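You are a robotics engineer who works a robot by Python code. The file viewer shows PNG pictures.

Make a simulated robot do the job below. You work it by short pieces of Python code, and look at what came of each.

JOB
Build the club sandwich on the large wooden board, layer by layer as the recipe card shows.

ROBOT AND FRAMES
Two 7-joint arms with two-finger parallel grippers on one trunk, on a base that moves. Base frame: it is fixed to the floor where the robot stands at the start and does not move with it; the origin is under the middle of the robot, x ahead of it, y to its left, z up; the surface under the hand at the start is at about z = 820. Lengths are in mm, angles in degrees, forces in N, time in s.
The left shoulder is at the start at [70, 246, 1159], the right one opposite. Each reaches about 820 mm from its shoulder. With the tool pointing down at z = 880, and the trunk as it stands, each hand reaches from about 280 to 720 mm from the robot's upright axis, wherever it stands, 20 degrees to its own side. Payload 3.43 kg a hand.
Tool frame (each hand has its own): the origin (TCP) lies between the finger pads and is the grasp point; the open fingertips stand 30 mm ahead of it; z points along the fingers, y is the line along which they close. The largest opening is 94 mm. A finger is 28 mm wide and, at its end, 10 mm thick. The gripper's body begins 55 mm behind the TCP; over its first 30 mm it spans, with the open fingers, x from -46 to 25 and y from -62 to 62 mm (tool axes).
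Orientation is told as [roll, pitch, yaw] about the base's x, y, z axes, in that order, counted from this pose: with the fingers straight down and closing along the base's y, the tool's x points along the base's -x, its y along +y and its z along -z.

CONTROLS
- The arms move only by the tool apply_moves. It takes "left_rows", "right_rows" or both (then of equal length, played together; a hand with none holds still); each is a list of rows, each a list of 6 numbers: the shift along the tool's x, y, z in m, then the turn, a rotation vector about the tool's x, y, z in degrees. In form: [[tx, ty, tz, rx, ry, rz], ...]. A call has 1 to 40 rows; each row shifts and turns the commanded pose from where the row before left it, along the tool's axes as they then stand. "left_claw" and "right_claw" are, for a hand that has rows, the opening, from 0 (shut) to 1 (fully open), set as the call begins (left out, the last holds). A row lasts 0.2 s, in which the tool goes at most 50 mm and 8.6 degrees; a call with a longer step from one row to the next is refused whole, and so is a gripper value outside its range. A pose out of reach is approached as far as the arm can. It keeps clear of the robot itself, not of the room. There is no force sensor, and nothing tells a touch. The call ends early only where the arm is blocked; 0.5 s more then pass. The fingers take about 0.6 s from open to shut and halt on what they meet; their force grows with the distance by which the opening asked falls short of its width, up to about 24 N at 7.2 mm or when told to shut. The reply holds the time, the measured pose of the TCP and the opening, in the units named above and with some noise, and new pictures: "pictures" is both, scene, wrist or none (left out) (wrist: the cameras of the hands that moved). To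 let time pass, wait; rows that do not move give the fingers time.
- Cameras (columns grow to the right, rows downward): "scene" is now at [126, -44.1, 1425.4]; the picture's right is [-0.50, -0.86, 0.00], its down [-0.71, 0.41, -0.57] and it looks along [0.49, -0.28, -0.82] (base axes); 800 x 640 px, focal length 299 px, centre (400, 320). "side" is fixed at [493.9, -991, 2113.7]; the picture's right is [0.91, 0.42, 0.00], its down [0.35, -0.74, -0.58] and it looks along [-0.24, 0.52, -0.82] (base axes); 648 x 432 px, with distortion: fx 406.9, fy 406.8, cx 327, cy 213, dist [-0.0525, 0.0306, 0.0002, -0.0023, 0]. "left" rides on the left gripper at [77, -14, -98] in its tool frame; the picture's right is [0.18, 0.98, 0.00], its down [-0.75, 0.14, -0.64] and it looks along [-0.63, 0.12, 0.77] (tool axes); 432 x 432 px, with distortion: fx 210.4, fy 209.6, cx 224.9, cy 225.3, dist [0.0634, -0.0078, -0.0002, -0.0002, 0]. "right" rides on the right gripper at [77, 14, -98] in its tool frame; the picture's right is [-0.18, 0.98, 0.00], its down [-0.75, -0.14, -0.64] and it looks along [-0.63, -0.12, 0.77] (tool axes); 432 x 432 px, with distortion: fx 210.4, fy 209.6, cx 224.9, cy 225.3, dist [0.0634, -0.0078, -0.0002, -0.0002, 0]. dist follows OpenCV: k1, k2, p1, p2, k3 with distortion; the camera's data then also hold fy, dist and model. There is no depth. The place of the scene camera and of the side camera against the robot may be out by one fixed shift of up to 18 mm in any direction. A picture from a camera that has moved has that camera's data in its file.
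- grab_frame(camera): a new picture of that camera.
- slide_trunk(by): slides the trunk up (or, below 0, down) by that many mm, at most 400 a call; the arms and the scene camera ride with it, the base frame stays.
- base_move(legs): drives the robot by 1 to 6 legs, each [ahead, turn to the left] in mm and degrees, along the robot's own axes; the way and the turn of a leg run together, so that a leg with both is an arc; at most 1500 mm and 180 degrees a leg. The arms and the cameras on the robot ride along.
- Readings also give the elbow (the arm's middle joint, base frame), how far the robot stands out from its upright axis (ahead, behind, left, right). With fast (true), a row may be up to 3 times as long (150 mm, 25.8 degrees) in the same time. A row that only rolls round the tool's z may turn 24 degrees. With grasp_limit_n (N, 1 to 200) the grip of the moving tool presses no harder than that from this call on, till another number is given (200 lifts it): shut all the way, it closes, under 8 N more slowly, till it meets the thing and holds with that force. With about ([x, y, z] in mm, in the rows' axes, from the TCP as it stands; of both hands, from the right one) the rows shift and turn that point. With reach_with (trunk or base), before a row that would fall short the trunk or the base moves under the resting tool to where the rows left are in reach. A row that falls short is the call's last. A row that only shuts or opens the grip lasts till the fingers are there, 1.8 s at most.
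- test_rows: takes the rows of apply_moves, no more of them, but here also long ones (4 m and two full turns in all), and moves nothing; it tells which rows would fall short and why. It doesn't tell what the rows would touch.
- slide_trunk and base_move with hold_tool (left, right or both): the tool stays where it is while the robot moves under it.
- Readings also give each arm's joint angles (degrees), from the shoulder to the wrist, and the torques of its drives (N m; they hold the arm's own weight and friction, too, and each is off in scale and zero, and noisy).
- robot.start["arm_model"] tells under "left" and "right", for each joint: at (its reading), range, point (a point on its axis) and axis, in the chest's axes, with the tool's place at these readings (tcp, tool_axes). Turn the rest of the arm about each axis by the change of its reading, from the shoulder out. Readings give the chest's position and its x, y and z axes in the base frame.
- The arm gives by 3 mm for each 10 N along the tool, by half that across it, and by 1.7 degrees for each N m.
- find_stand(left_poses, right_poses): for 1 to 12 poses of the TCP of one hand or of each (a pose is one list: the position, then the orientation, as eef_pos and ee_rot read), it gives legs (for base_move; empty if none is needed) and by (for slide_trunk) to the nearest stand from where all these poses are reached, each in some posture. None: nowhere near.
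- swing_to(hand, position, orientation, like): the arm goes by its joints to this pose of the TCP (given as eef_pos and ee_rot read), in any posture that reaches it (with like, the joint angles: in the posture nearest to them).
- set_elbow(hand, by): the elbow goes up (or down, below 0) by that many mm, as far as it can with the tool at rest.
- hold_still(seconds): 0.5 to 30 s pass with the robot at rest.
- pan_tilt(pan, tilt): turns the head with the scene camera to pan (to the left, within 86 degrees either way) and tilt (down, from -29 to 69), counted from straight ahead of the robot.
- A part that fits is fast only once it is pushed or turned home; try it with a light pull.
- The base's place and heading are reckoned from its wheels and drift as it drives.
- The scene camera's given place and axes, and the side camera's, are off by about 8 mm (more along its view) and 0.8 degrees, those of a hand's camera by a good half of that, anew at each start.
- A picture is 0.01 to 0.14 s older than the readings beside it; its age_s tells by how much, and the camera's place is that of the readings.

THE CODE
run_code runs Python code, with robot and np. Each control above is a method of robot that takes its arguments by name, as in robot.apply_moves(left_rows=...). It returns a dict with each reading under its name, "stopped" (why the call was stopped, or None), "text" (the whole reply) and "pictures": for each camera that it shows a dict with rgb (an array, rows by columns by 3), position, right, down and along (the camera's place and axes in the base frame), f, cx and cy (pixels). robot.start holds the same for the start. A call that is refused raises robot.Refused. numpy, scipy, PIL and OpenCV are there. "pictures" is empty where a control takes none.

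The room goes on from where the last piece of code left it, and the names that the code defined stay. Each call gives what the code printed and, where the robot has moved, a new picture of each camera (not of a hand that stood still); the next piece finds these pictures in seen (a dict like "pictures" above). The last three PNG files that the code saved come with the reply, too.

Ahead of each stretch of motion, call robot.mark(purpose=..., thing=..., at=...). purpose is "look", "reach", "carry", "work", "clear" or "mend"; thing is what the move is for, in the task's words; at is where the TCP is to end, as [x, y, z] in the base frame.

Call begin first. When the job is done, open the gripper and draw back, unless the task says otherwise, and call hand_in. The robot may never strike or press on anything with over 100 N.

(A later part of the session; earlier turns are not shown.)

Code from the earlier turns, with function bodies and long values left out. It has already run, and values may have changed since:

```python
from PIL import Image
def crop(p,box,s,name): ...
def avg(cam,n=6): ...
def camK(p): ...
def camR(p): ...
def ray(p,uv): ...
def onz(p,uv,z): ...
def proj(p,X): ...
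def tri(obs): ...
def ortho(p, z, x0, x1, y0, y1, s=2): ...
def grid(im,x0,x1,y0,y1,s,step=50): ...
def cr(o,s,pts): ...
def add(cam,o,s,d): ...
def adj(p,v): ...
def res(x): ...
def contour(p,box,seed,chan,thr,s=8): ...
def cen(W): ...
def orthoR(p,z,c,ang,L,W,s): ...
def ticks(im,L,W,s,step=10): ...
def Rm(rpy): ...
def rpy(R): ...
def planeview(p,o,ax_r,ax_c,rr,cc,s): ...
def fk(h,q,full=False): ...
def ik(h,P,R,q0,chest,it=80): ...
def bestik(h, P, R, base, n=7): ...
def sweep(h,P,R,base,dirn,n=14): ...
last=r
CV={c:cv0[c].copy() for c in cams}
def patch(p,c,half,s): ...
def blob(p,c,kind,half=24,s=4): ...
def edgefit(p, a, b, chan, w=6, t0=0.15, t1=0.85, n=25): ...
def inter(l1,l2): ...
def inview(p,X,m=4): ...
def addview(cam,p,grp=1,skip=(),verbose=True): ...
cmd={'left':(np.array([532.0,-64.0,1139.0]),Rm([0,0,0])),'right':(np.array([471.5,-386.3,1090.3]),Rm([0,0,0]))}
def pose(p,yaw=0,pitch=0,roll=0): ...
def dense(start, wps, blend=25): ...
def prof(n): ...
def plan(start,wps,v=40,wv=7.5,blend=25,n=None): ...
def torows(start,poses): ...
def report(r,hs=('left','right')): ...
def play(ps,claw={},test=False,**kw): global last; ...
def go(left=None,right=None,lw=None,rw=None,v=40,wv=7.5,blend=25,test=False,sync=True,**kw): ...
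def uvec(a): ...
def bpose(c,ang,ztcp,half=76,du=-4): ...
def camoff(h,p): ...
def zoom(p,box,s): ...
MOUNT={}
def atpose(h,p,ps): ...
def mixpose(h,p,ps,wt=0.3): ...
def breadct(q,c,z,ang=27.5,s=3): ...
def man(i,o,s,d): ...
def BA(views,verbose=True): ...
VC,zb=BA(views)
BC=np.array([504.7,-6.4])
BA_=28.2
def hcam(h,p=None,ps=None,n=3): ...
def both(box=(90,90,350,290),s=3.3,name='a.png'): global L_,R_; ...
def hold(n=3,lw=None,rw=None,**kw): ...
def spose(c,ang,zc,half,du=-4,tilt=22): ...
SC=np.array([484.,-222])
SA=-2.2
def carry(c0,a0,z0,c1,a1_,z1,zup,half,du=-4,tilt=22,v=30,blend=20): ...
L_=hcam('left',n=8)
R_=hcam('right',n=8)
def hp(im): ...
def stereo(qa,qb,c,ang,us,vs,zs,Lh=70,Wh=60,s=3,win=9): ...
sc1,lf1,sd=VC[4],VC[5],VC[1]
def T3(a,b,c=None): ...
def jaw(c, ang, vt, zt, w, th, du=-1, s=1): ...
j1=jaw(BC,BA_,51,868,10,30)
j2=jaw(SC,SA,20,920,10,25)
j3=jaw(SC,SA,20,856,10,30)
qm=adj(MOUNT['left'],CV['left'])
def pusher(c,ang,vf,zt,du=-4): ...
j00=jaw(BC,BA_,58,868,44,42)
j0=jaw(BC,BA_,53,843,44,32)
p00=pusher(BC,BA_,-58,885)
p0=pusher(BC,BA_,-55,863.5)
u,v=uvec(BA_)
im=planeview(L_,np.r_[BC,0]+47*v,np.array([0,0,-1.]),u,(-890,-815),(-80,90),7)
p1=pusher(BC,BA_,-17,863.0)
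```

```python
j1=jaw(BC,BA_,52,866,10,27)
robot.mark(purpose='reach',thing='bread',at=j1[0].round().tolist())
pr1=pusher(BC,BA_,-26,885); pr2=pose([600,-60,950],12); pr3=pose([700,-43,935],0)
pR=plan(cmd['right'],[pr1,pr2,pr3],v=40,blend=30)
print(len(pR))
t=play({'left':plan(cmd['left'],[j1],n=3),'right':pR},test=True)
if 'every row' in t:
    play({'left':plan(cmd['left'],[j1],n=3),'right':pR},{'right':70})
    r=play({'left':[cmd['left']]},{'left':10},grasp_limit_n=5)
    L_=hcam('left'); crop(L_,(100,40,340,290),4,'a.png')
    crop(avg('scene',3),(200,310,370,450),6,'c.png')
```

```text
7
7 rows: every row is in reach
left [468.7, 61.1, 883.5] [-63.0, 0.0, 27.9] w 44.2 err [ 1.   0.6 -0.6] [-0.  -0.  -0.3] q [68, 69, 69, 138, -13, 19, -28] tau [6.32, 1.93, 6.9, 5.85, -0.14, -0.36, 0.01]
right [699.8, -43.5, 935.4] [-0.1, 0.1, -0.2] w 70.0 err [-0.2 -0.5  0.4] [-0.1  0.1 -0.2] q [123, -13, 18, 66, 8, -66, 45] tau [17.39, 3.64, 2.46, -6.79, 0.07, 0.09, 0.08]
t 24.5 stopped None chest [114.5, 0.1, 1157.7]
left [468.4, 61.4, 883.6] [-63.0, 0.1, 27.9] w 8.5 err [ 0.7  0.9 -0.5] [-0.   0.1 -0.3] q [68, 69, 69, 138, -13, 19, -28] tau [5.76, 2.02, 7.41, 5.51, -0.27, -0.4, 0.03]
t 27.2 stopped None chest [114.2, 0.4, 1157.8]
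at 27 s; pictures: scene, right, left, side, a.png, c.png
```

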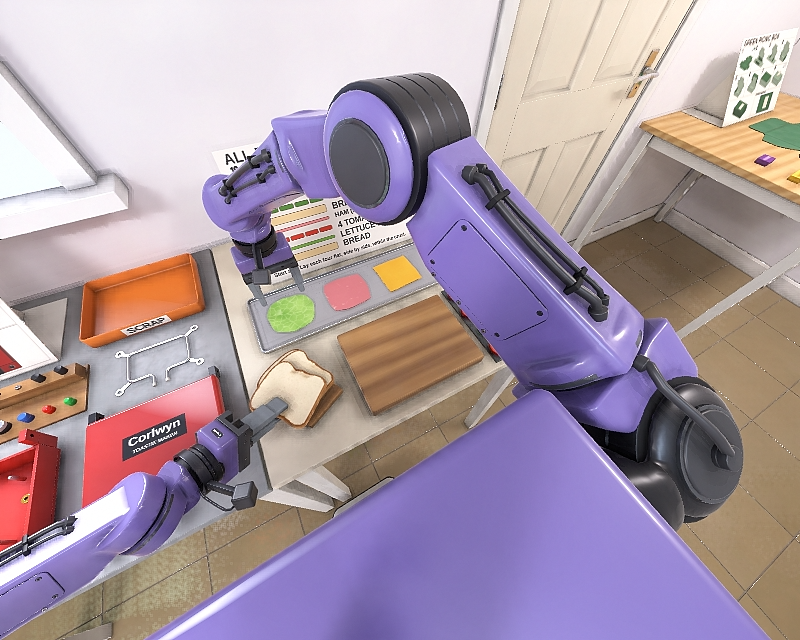

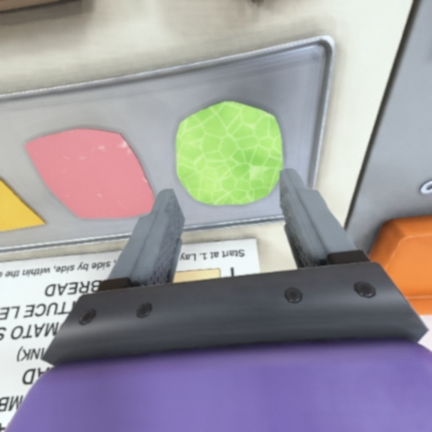

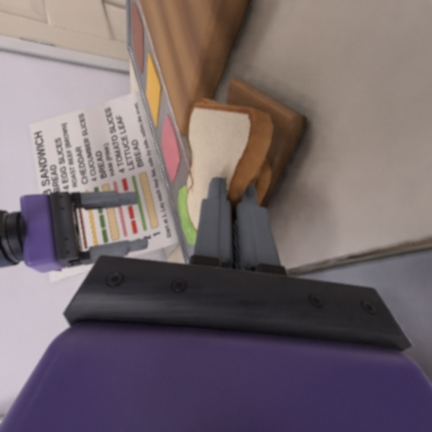

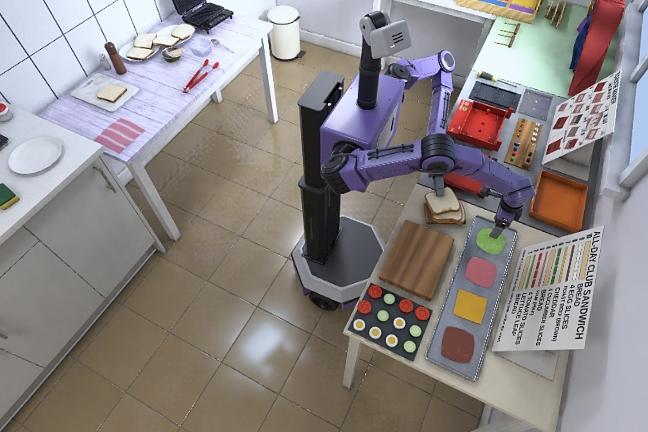

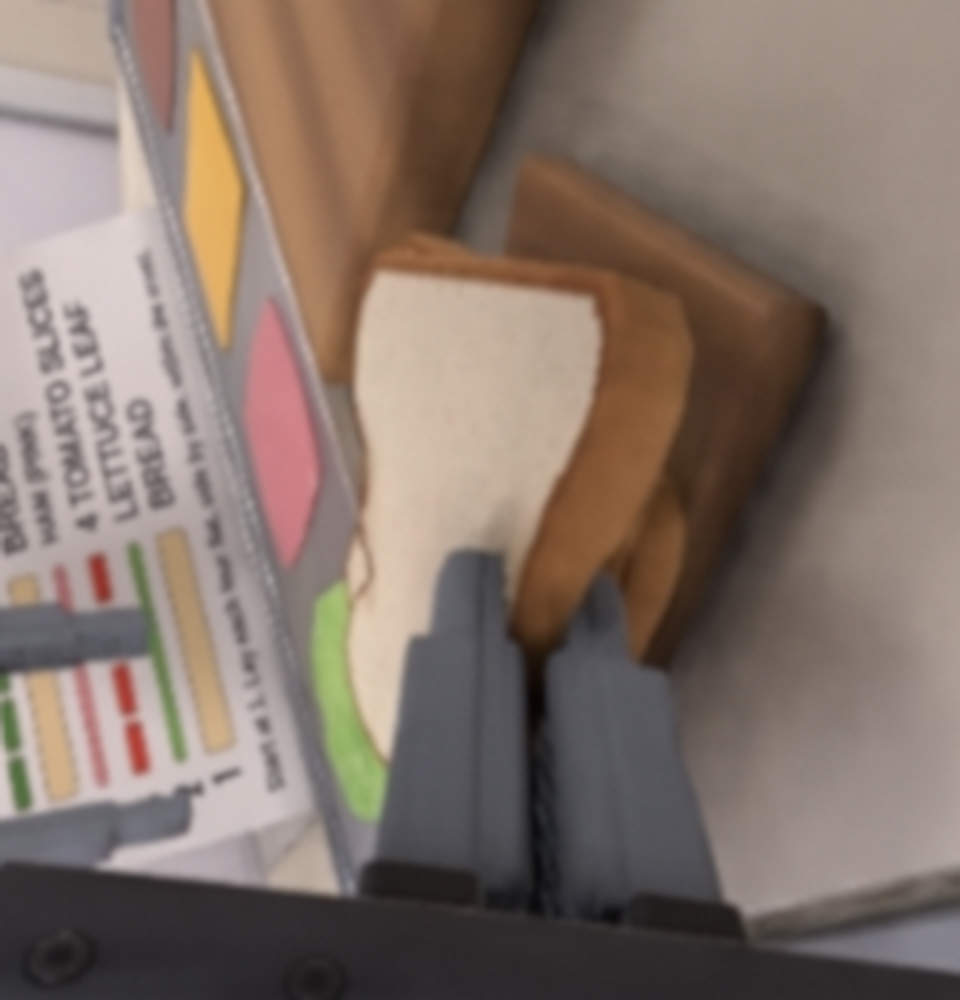

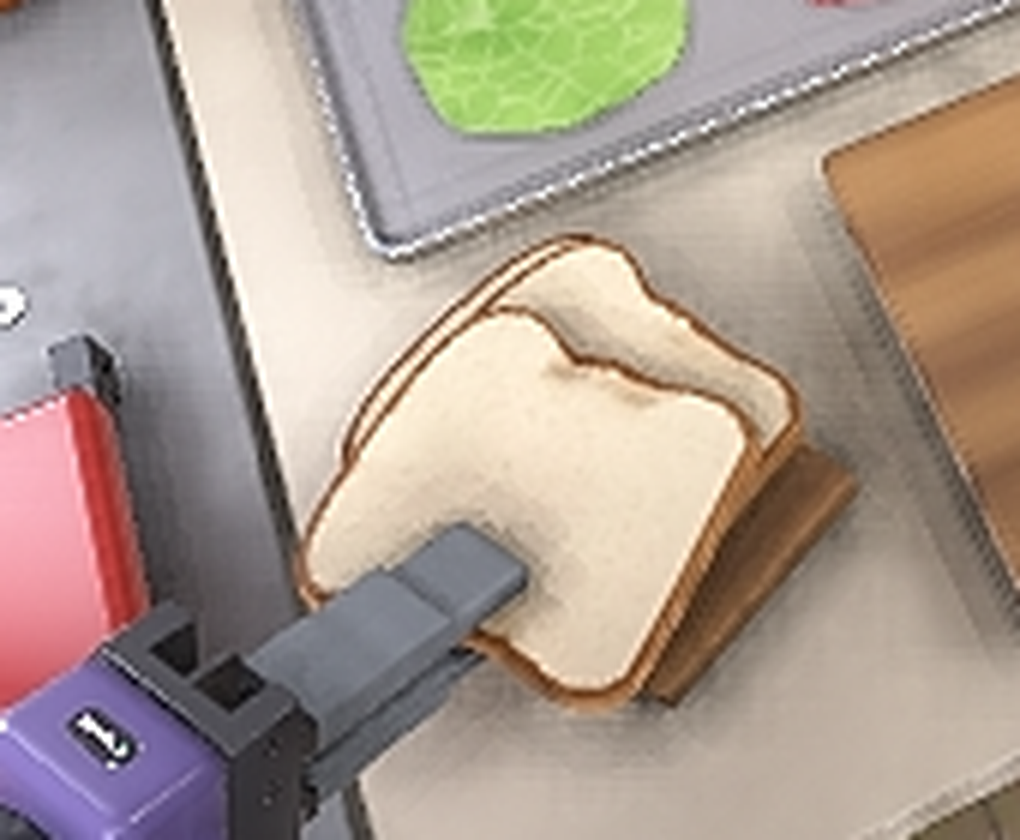

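```python
def scam(n=3): return adj(avg('scene',n),CV['scene'])
SCN=scam()
im0=ticks(orthoR(SCN,875,BC,BA_,100,100,3.5),100,100,3.5)
R_lett=hcam('right',n=5)
j2=jaw(BC,BA_,48,925,10,20)
robot.mark(purpose='carry',thing='bread',at=j2[0].round().tolist())
go(left=[j2],v=22)
L_=hcam('left'); crop(L_,(100,0,400,290),3.3,'a.png')
SCN=scam()
crop(SCN,(200,310,370,470),6,'c.png')
im1=ticks(orthoR(SCN,925,BC,BA_,100,100,3.5),100,100,3.5)
Image.fromarray(np.hstack([im0,im1])).save('b.png')
```

```text
left [469.4, 58.8, 940.7] [-69.9, 0.0, 28.0] w 9.8 err [0.8 0.  0.7] [ 0.1  0.  -0.2] q [67, 74, 75, 144, -16, 15, -22] tau [5.22, 2.12, 7.48, 5.4, -0.32, -0.43, 0.06]
t 28.5 stopped None chest [114.2, 0.3, 1157.8]
at 28 s; pictures: scene, left, side, a.png, c.png, b.png
```

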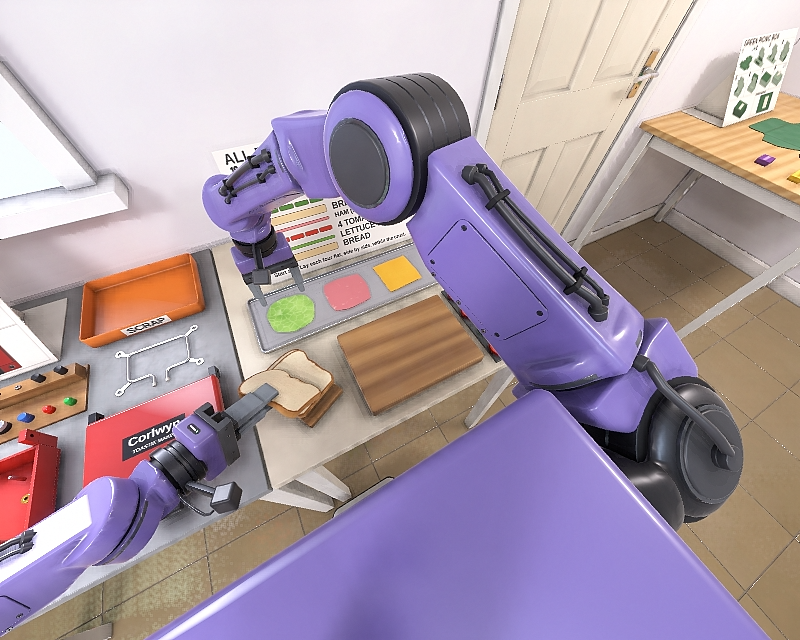

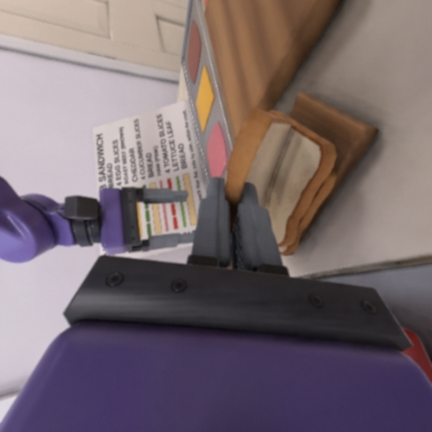

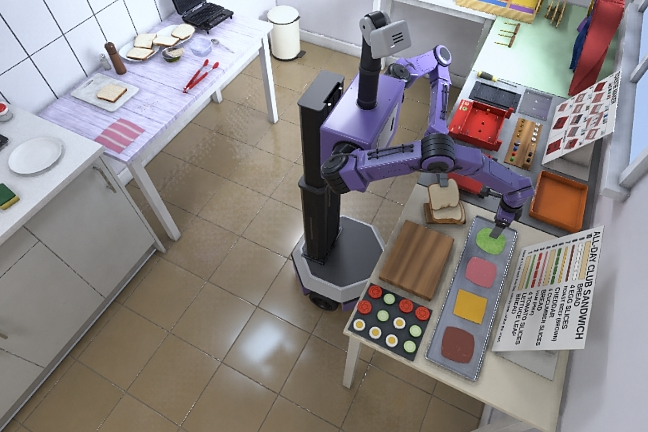

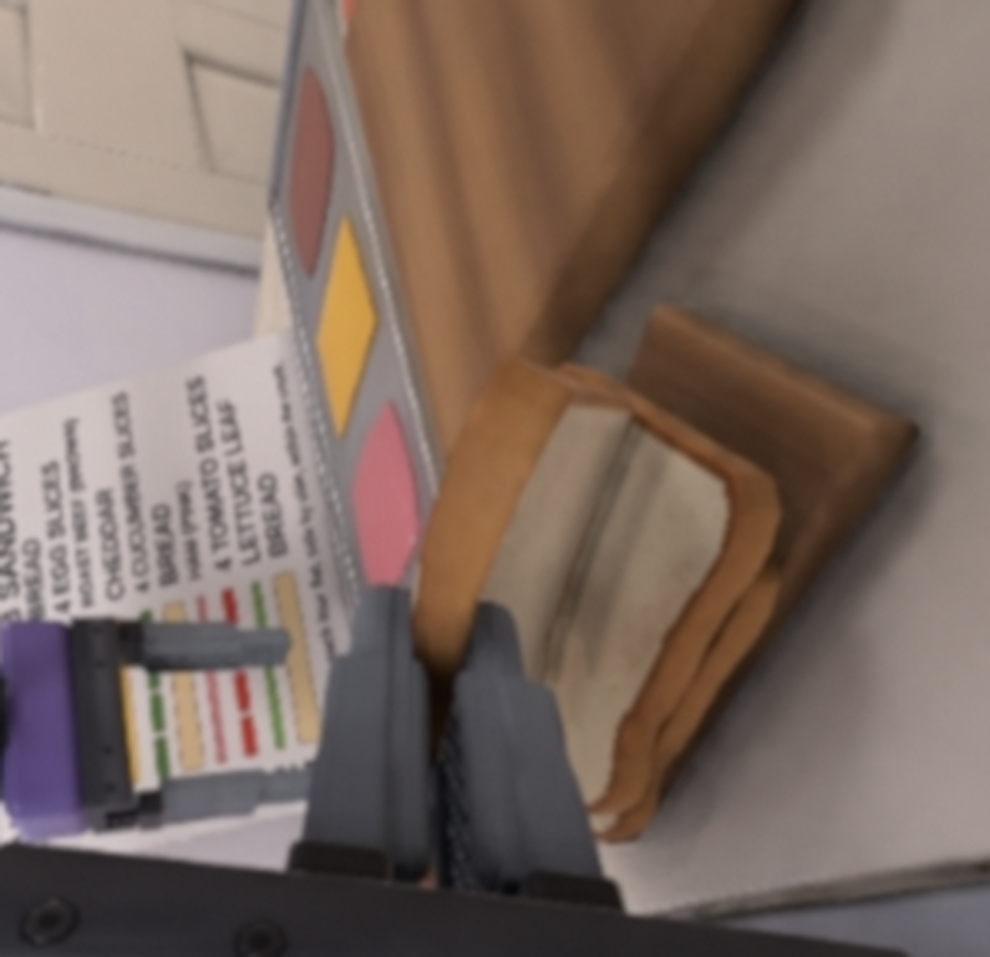

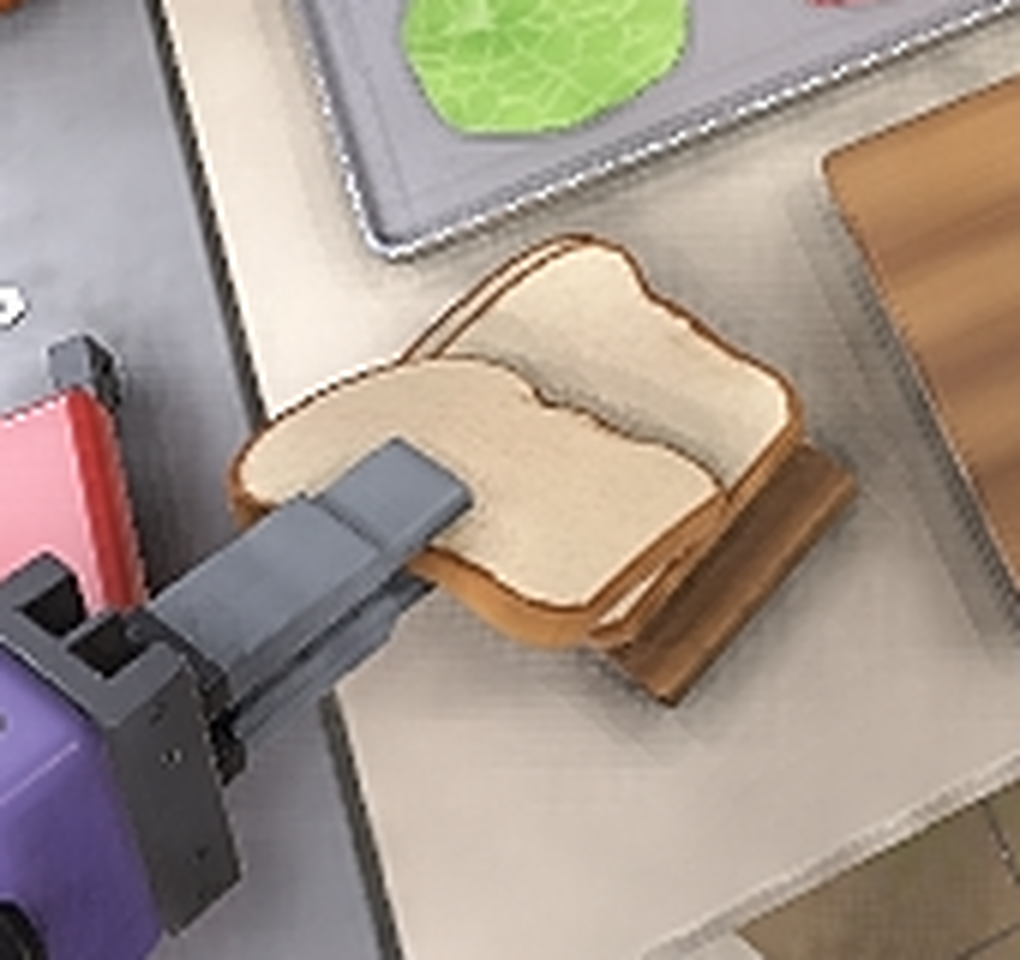

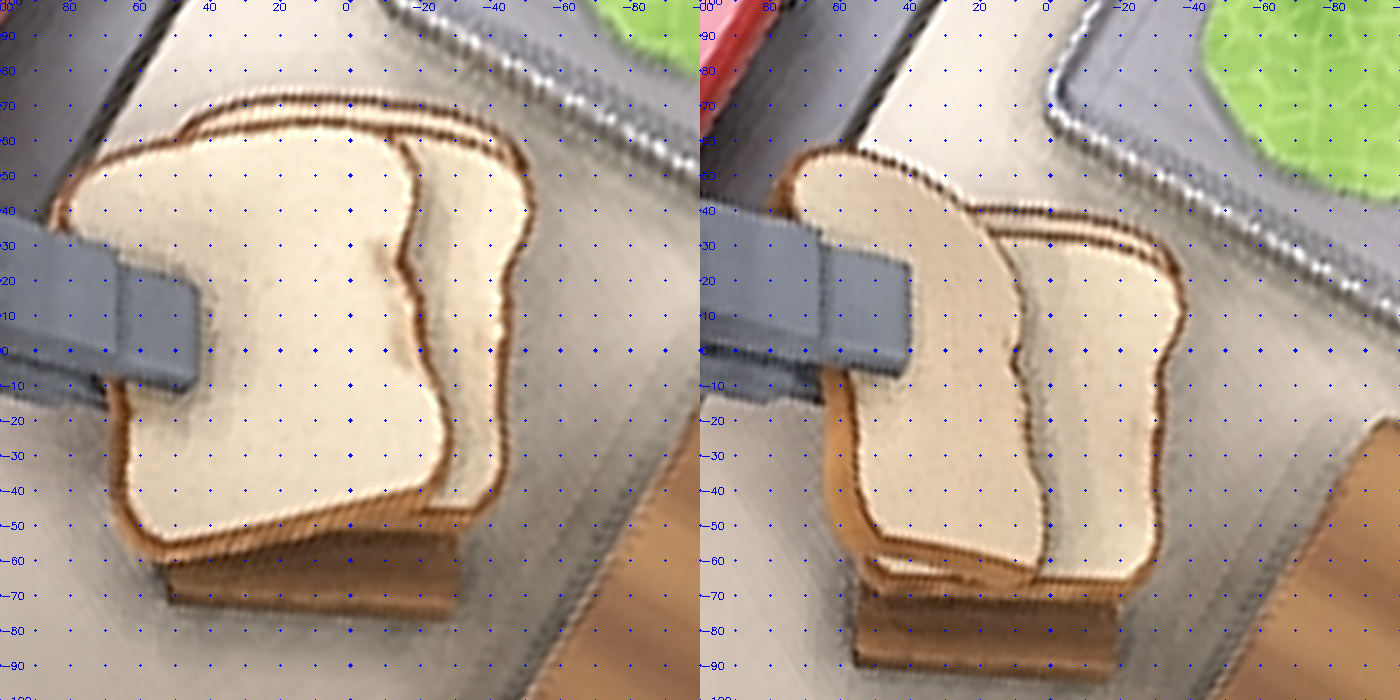

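```python
JA=-14
w1=jaw(BC,BA_-4,30,945,10,21); w2=jaw((490,-130),5,0,942,10,20,du=-5); w3=jaw(SC,JA,-8,918,10,20,du=-8)
t=go(left=[w1,w2,w3],v=35,wv=6,blend=40,test=True)
if 'every row' in t:
    robot.mark(purpose='carry',thing='bread',at=w3[0].round().tolist())
    go(left=[w1,w2,w3],v=35,wv=6,blend=40)
    L_=hcam('left'); crop(L_,(100,0,400,290),3.3,'a.png')
    SCN=scam()
    crop(SCN,(300,280,500,440),5,'c.png')
    SD=adj(avg('side',3),CV['side']); crop(SD,(370,190,480,310),8,'b.png')
```

```text
10 rows: every row is in reach
left [480.9, -203.3, 934.6] [-69.9, -0.1, -14.2] w 9.8 err [ 0.2 -1.2  1.6] [ 0.1 -0.1 -0.2] q [90, 10, 64, 96, 17, -20, -16] tau [11.72, -0.61, 10.88, -0.22, 0.33, -0.28, 0.07]
t 30.8 stopped None chest [113.8, 0.2, 1154.9]
at 31 s; pictures: scene, left, side, a.png, c.png, b.png
```

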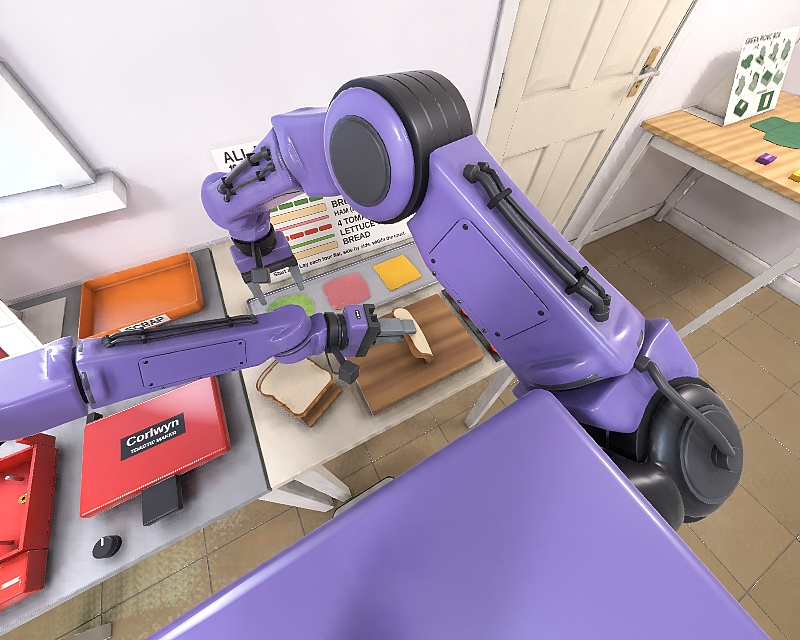

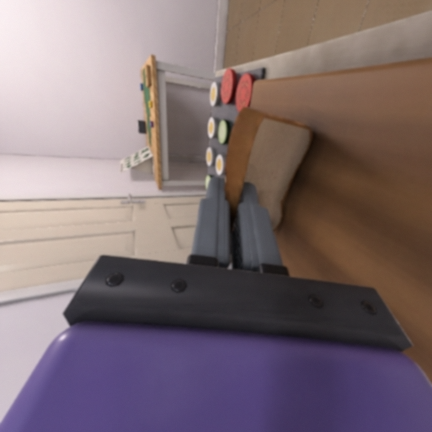

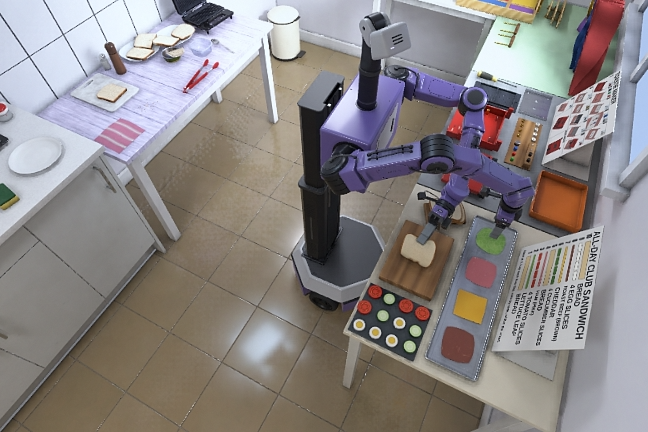

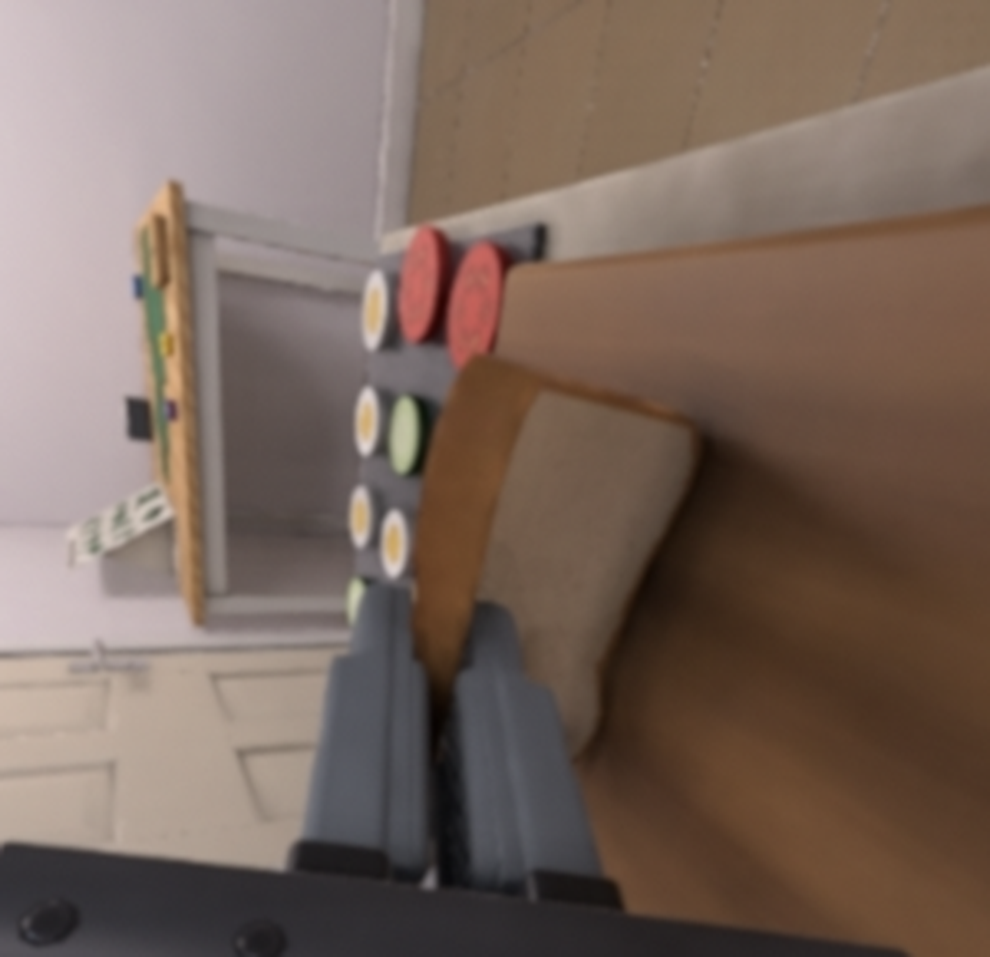

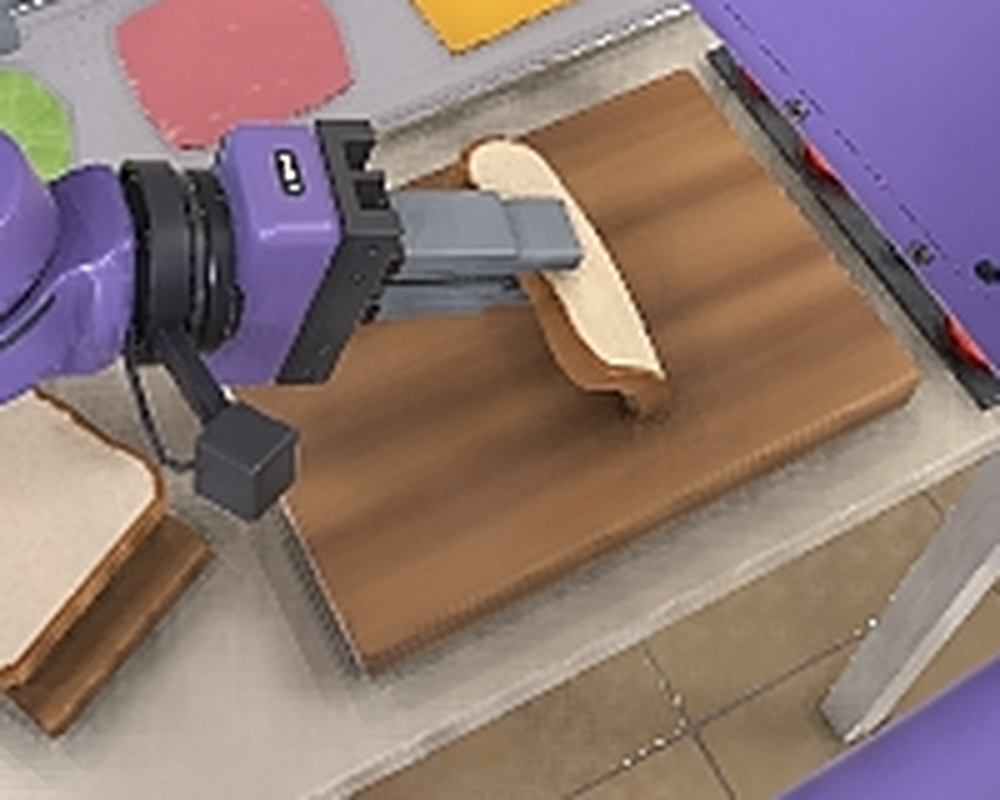

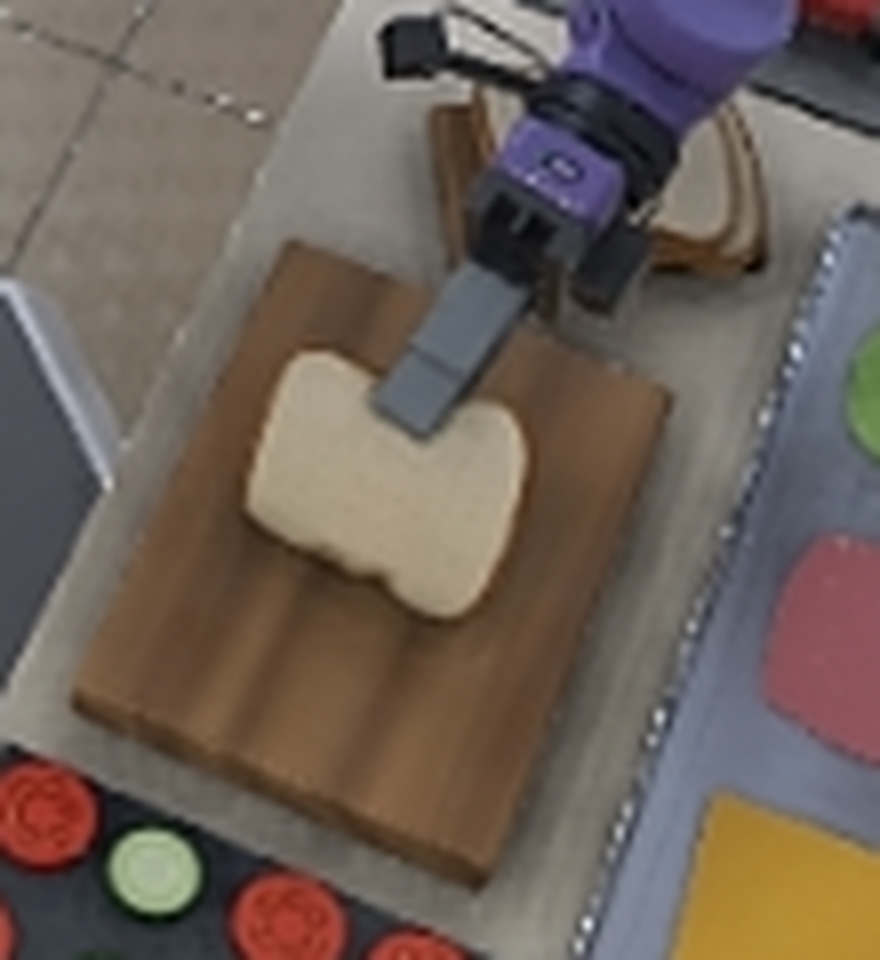

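```python
print(tri([(L_,(311,131)),(SCN,(427,362)),(SD,(400.8,253.7))]).round(1), tri([(L_,(311,131)),(SCN,(427,362))]).round(1))
print(tri([(L_,(278,228)),(SD,(426,266.5))]).round(1), tri([(L_,(281,203)),(SD,(417.5,262))]).round(1))
print('tip',cmd['left'][0]+cmd['left'][1]@[0,5,30])
b=(370,600,-380,-90)
Image.fromarray(grid(ortho(SD,855,*b,s=3),*b,3,20)).save('a.png')
```

```text
[ 429.2 -246.7  846.6] [ 428.3 -240.8  854.4]
[ 524.3 -260.2  845.6] [ 493.  -258.3  851.1]
tip [ 474.30225902 -227.82699065  918.        ]
at 31 s; pictures: a.png
```

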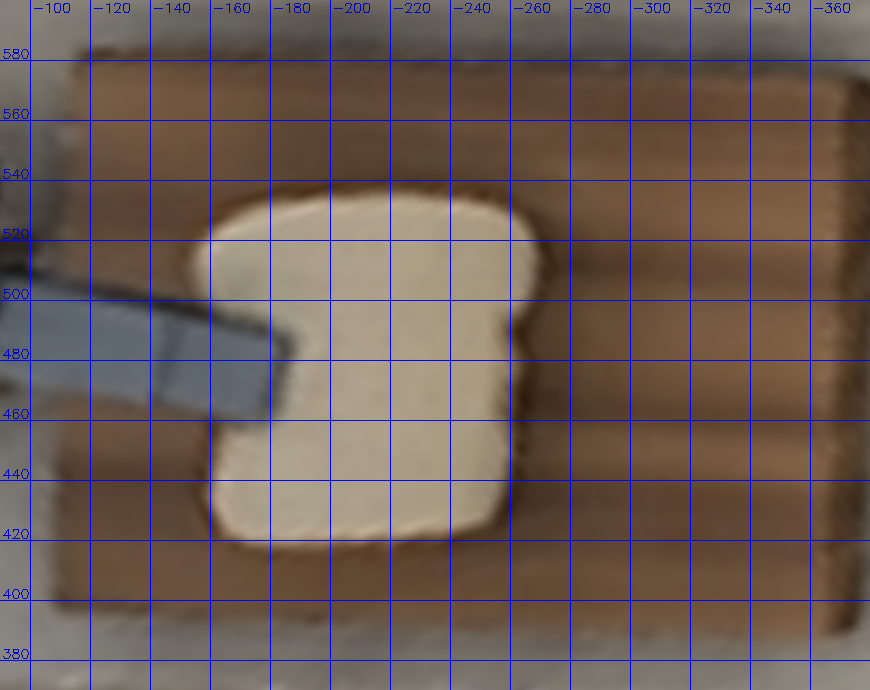

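```python
def jaw_at(tip,ang,w,th,s=1):
    R=Rm([-s*(90-th),0,ang]); return (np.array(tip,float)-R@np.array([0,s*w/2,30.]),R)
def laypath(tip0,zs,dh0,L,zend,th0,th1,ang,lat,n=7):
    # free edge touches at level zs, dh0 ahead of the tip; swing down round it
    u,v=uvec(lat); E=np.array([tip0[0],tip0[1],zs])-dh0*v; out=[]
    h0=tip0[2]-zs; r0=np.hypot(dh0,h0)-3; a0=np.arctan2(h0,dh0); a1=np.arcsin((zend-zs)/L)
    for f in prof(n)[0]:
        a=a0+(a1-a0)*f; r=r0+(L-r0)*f
        out.append(jaw_at(E+r*np.cos(a)*v+[0,0,r*np.sin(a)],ang,10,th0+(th1-th0)*f))
    return out
tip0=cmd['left'][0]+cmd['left'][1]@[0,5,30]
lp=laypath(tip0,845,23,76,861.5,20,28,JA,-2)
print([(p+R@[0,5,30]).round().tolist() for p,R in lp])
robot.mark(purpose='carry',thing='bread',at=lp[-1][0].round().tolist())
play({'left':lp})
L_=hcam('left'); crop(L_,(100,0,400,290),3.3,'a.png')
SCN=scam(); crop(SCN,(300,280,500,440),5,'c.png')
SD=adj(avg('side',3),CV['side'])
Image.fromarray(np.hstack([grid(ortho(q,858,*b,s=2.5),*b,2.5,20) for q in (SD,SCN)])).save('b.png')
```

```text
[[475.0, -222.0, 913.0], [475.0, -210.0, 907.0], [475.0, -199.0, 899.0], [476.0, -190.0, 889.0], [476.0, -182.0, 877.0], [476.0, -178.0, 867.0], [476.0, -177.0, 862.0]]
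left [482.6, -151.9, 880.5] [-62.1, -0.1, -13.7] w 9.8 err [0.7 1.3 0.5] [-0.1 -0.1  0.3] q [92, 13, 57, 99, 14, -19, -17] tau [10.98, -0.64, 10.24, -0.21, 0.13, -0.1, 0.02]
t 32.6 stopped None chest [113.7, 0.5, 1155.0]
at 33 s; pictures: scene, left, side, a.png, c.png, b.png
```

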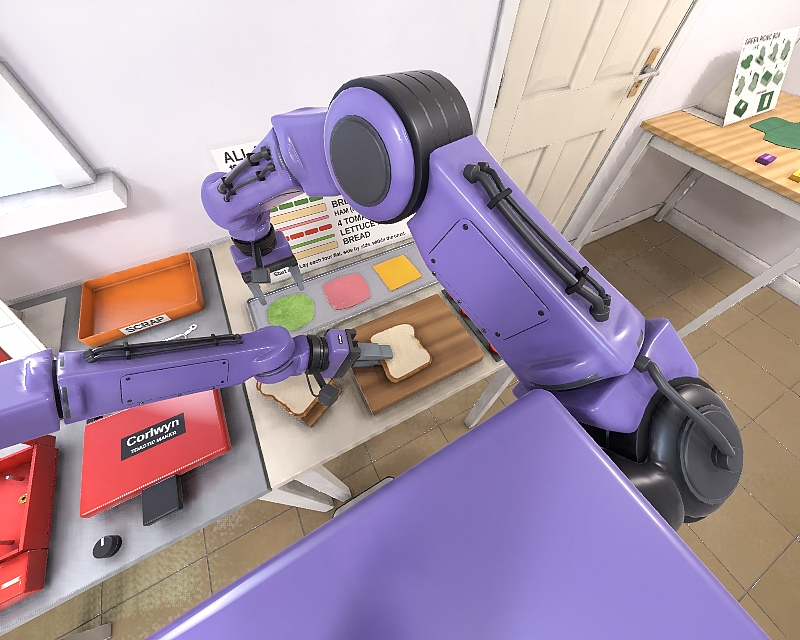

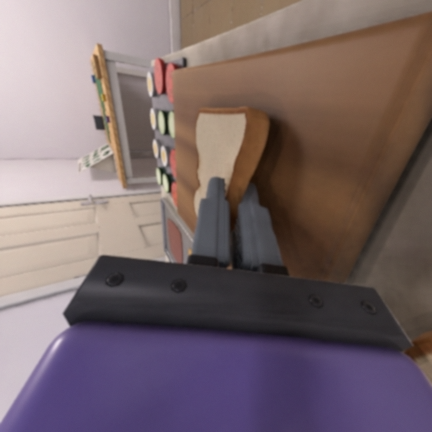

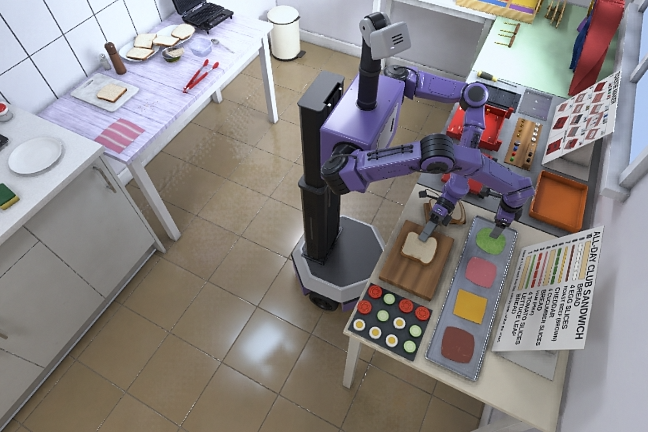

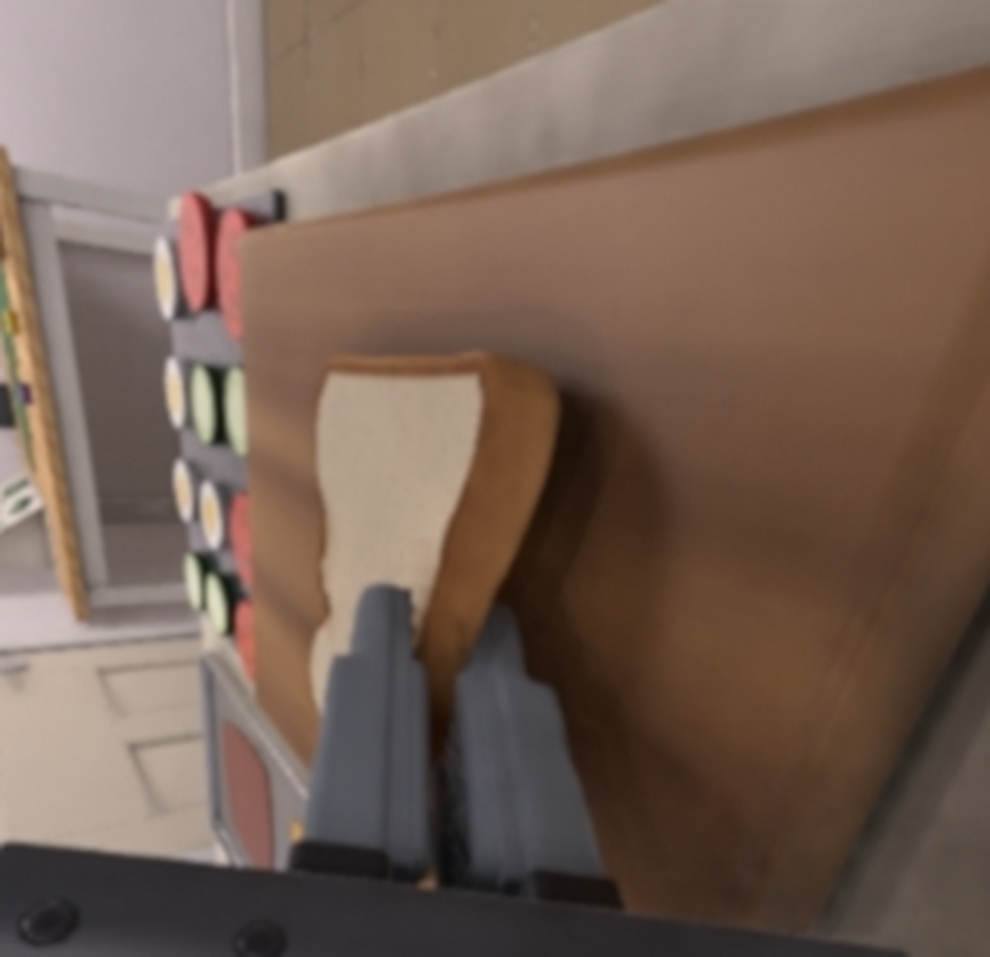

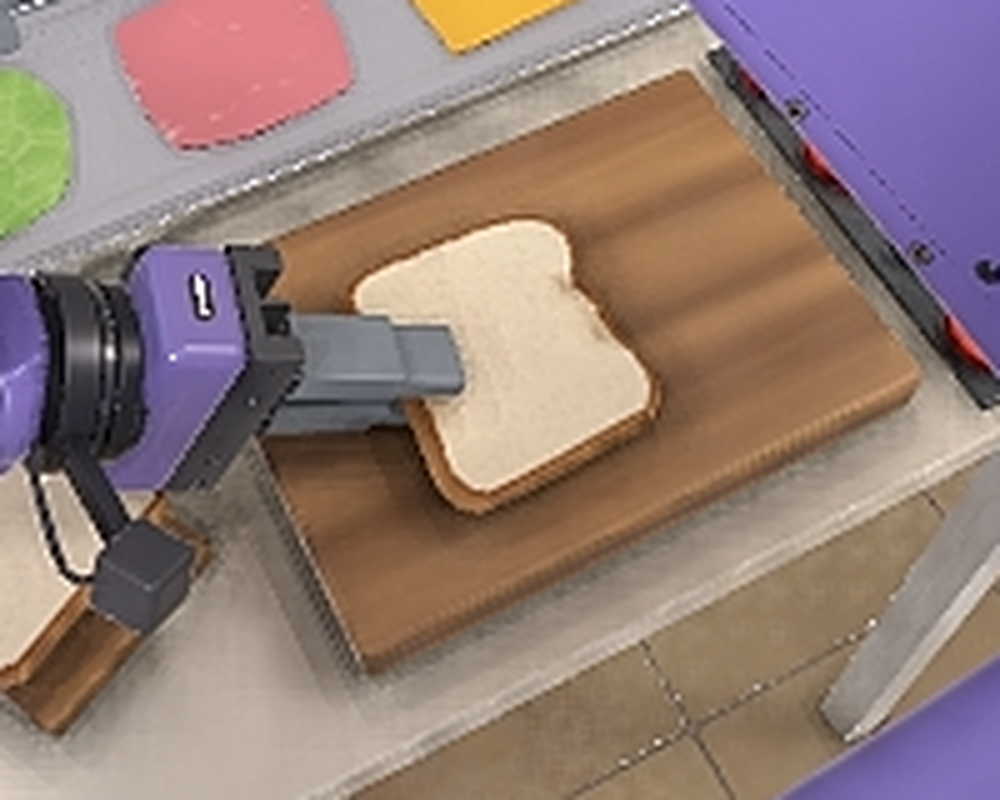

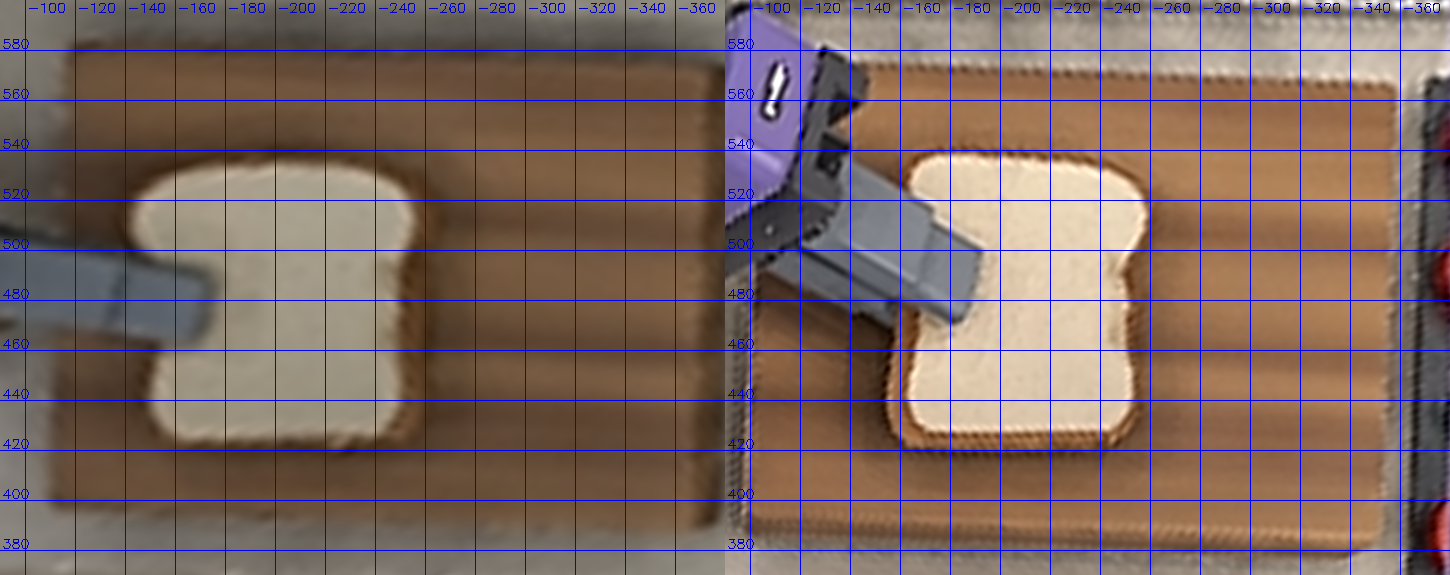

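```python
u,v=uvec(JA)
tip=cmd['left'][0]+cmd['left'][1]@[0,5,30]
robot.mark(purpose='clear',thing='bread',at=[455,85,915])
play({'left':[cmd['left']]},{'left':22},grasp_limit_n=200)
tip=cmd['left'][0]+cmd['left'][1]@[0,11,30]; print(tip)
o1=jaw_at(tip+34*v,JA,22,38); o2=jaw_at(tip+48*v+[0,0,30],JA+4,22,44); o3=jaw_at([490,-30,912],14,22,46); o4=jaw((519.3,1.4),28,68,888,22,46)
ps=plan(cmd['left'],[o1],v=12,wv=4); ps+=plan(o1,[o2,o3,o4],v=38,blend=30)
t=play({'left':ps},test=True)
if 'every row' in t: play({'left':ps})
SCN=scam(); crop(SCN,(240,280,500,440),5,'c.png')
SD=adj(avg('side',3),CV['side'])
Image.fromarray(np.hstack([grid(ortho(q,858,*b,s=2.5),*b,2.5,20) for q in (SD,SCN)])).save('b.png')
print(last['right_eef_pos'],cmd['right'][0])
```

```text
left [482.7, -153.1, 882.8] [-62.4, -0.1, -13.8] w 21.0 err [0.8 0.1 2.8] [-0.4 -0.   0.2] q [92, 13, 57, 99, 14, -19, -17] tau [9.75, 0.52, 6.93, -0.05, -0.13, 0.2, -0.03]
t 33.1 stopped None chest [113.1, -0.1, 1154.7]
[ 476.77012145 -173.93775198  856.20231444]
13 rows: every row is in reach
left [482.1, 72.8, 917.3] [-44.3, 0.0, 28.1] w 22.3 err [1.7 0.4 0.1] [-0.3 -0.1  0.1] q [131, 42, 27, 142, 8, 20, -7] tau [8.29, -1.79, 6.7, 0.26, -0.25, 0.0, 0.06]
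t 36.3 stopped None chest [113.4, 0.5, 1156.1]
[699.6, -44.0, 934.7] [700. -43. 935.]
at 36 s; pictures: scene, left, side, c.png, b.png
```

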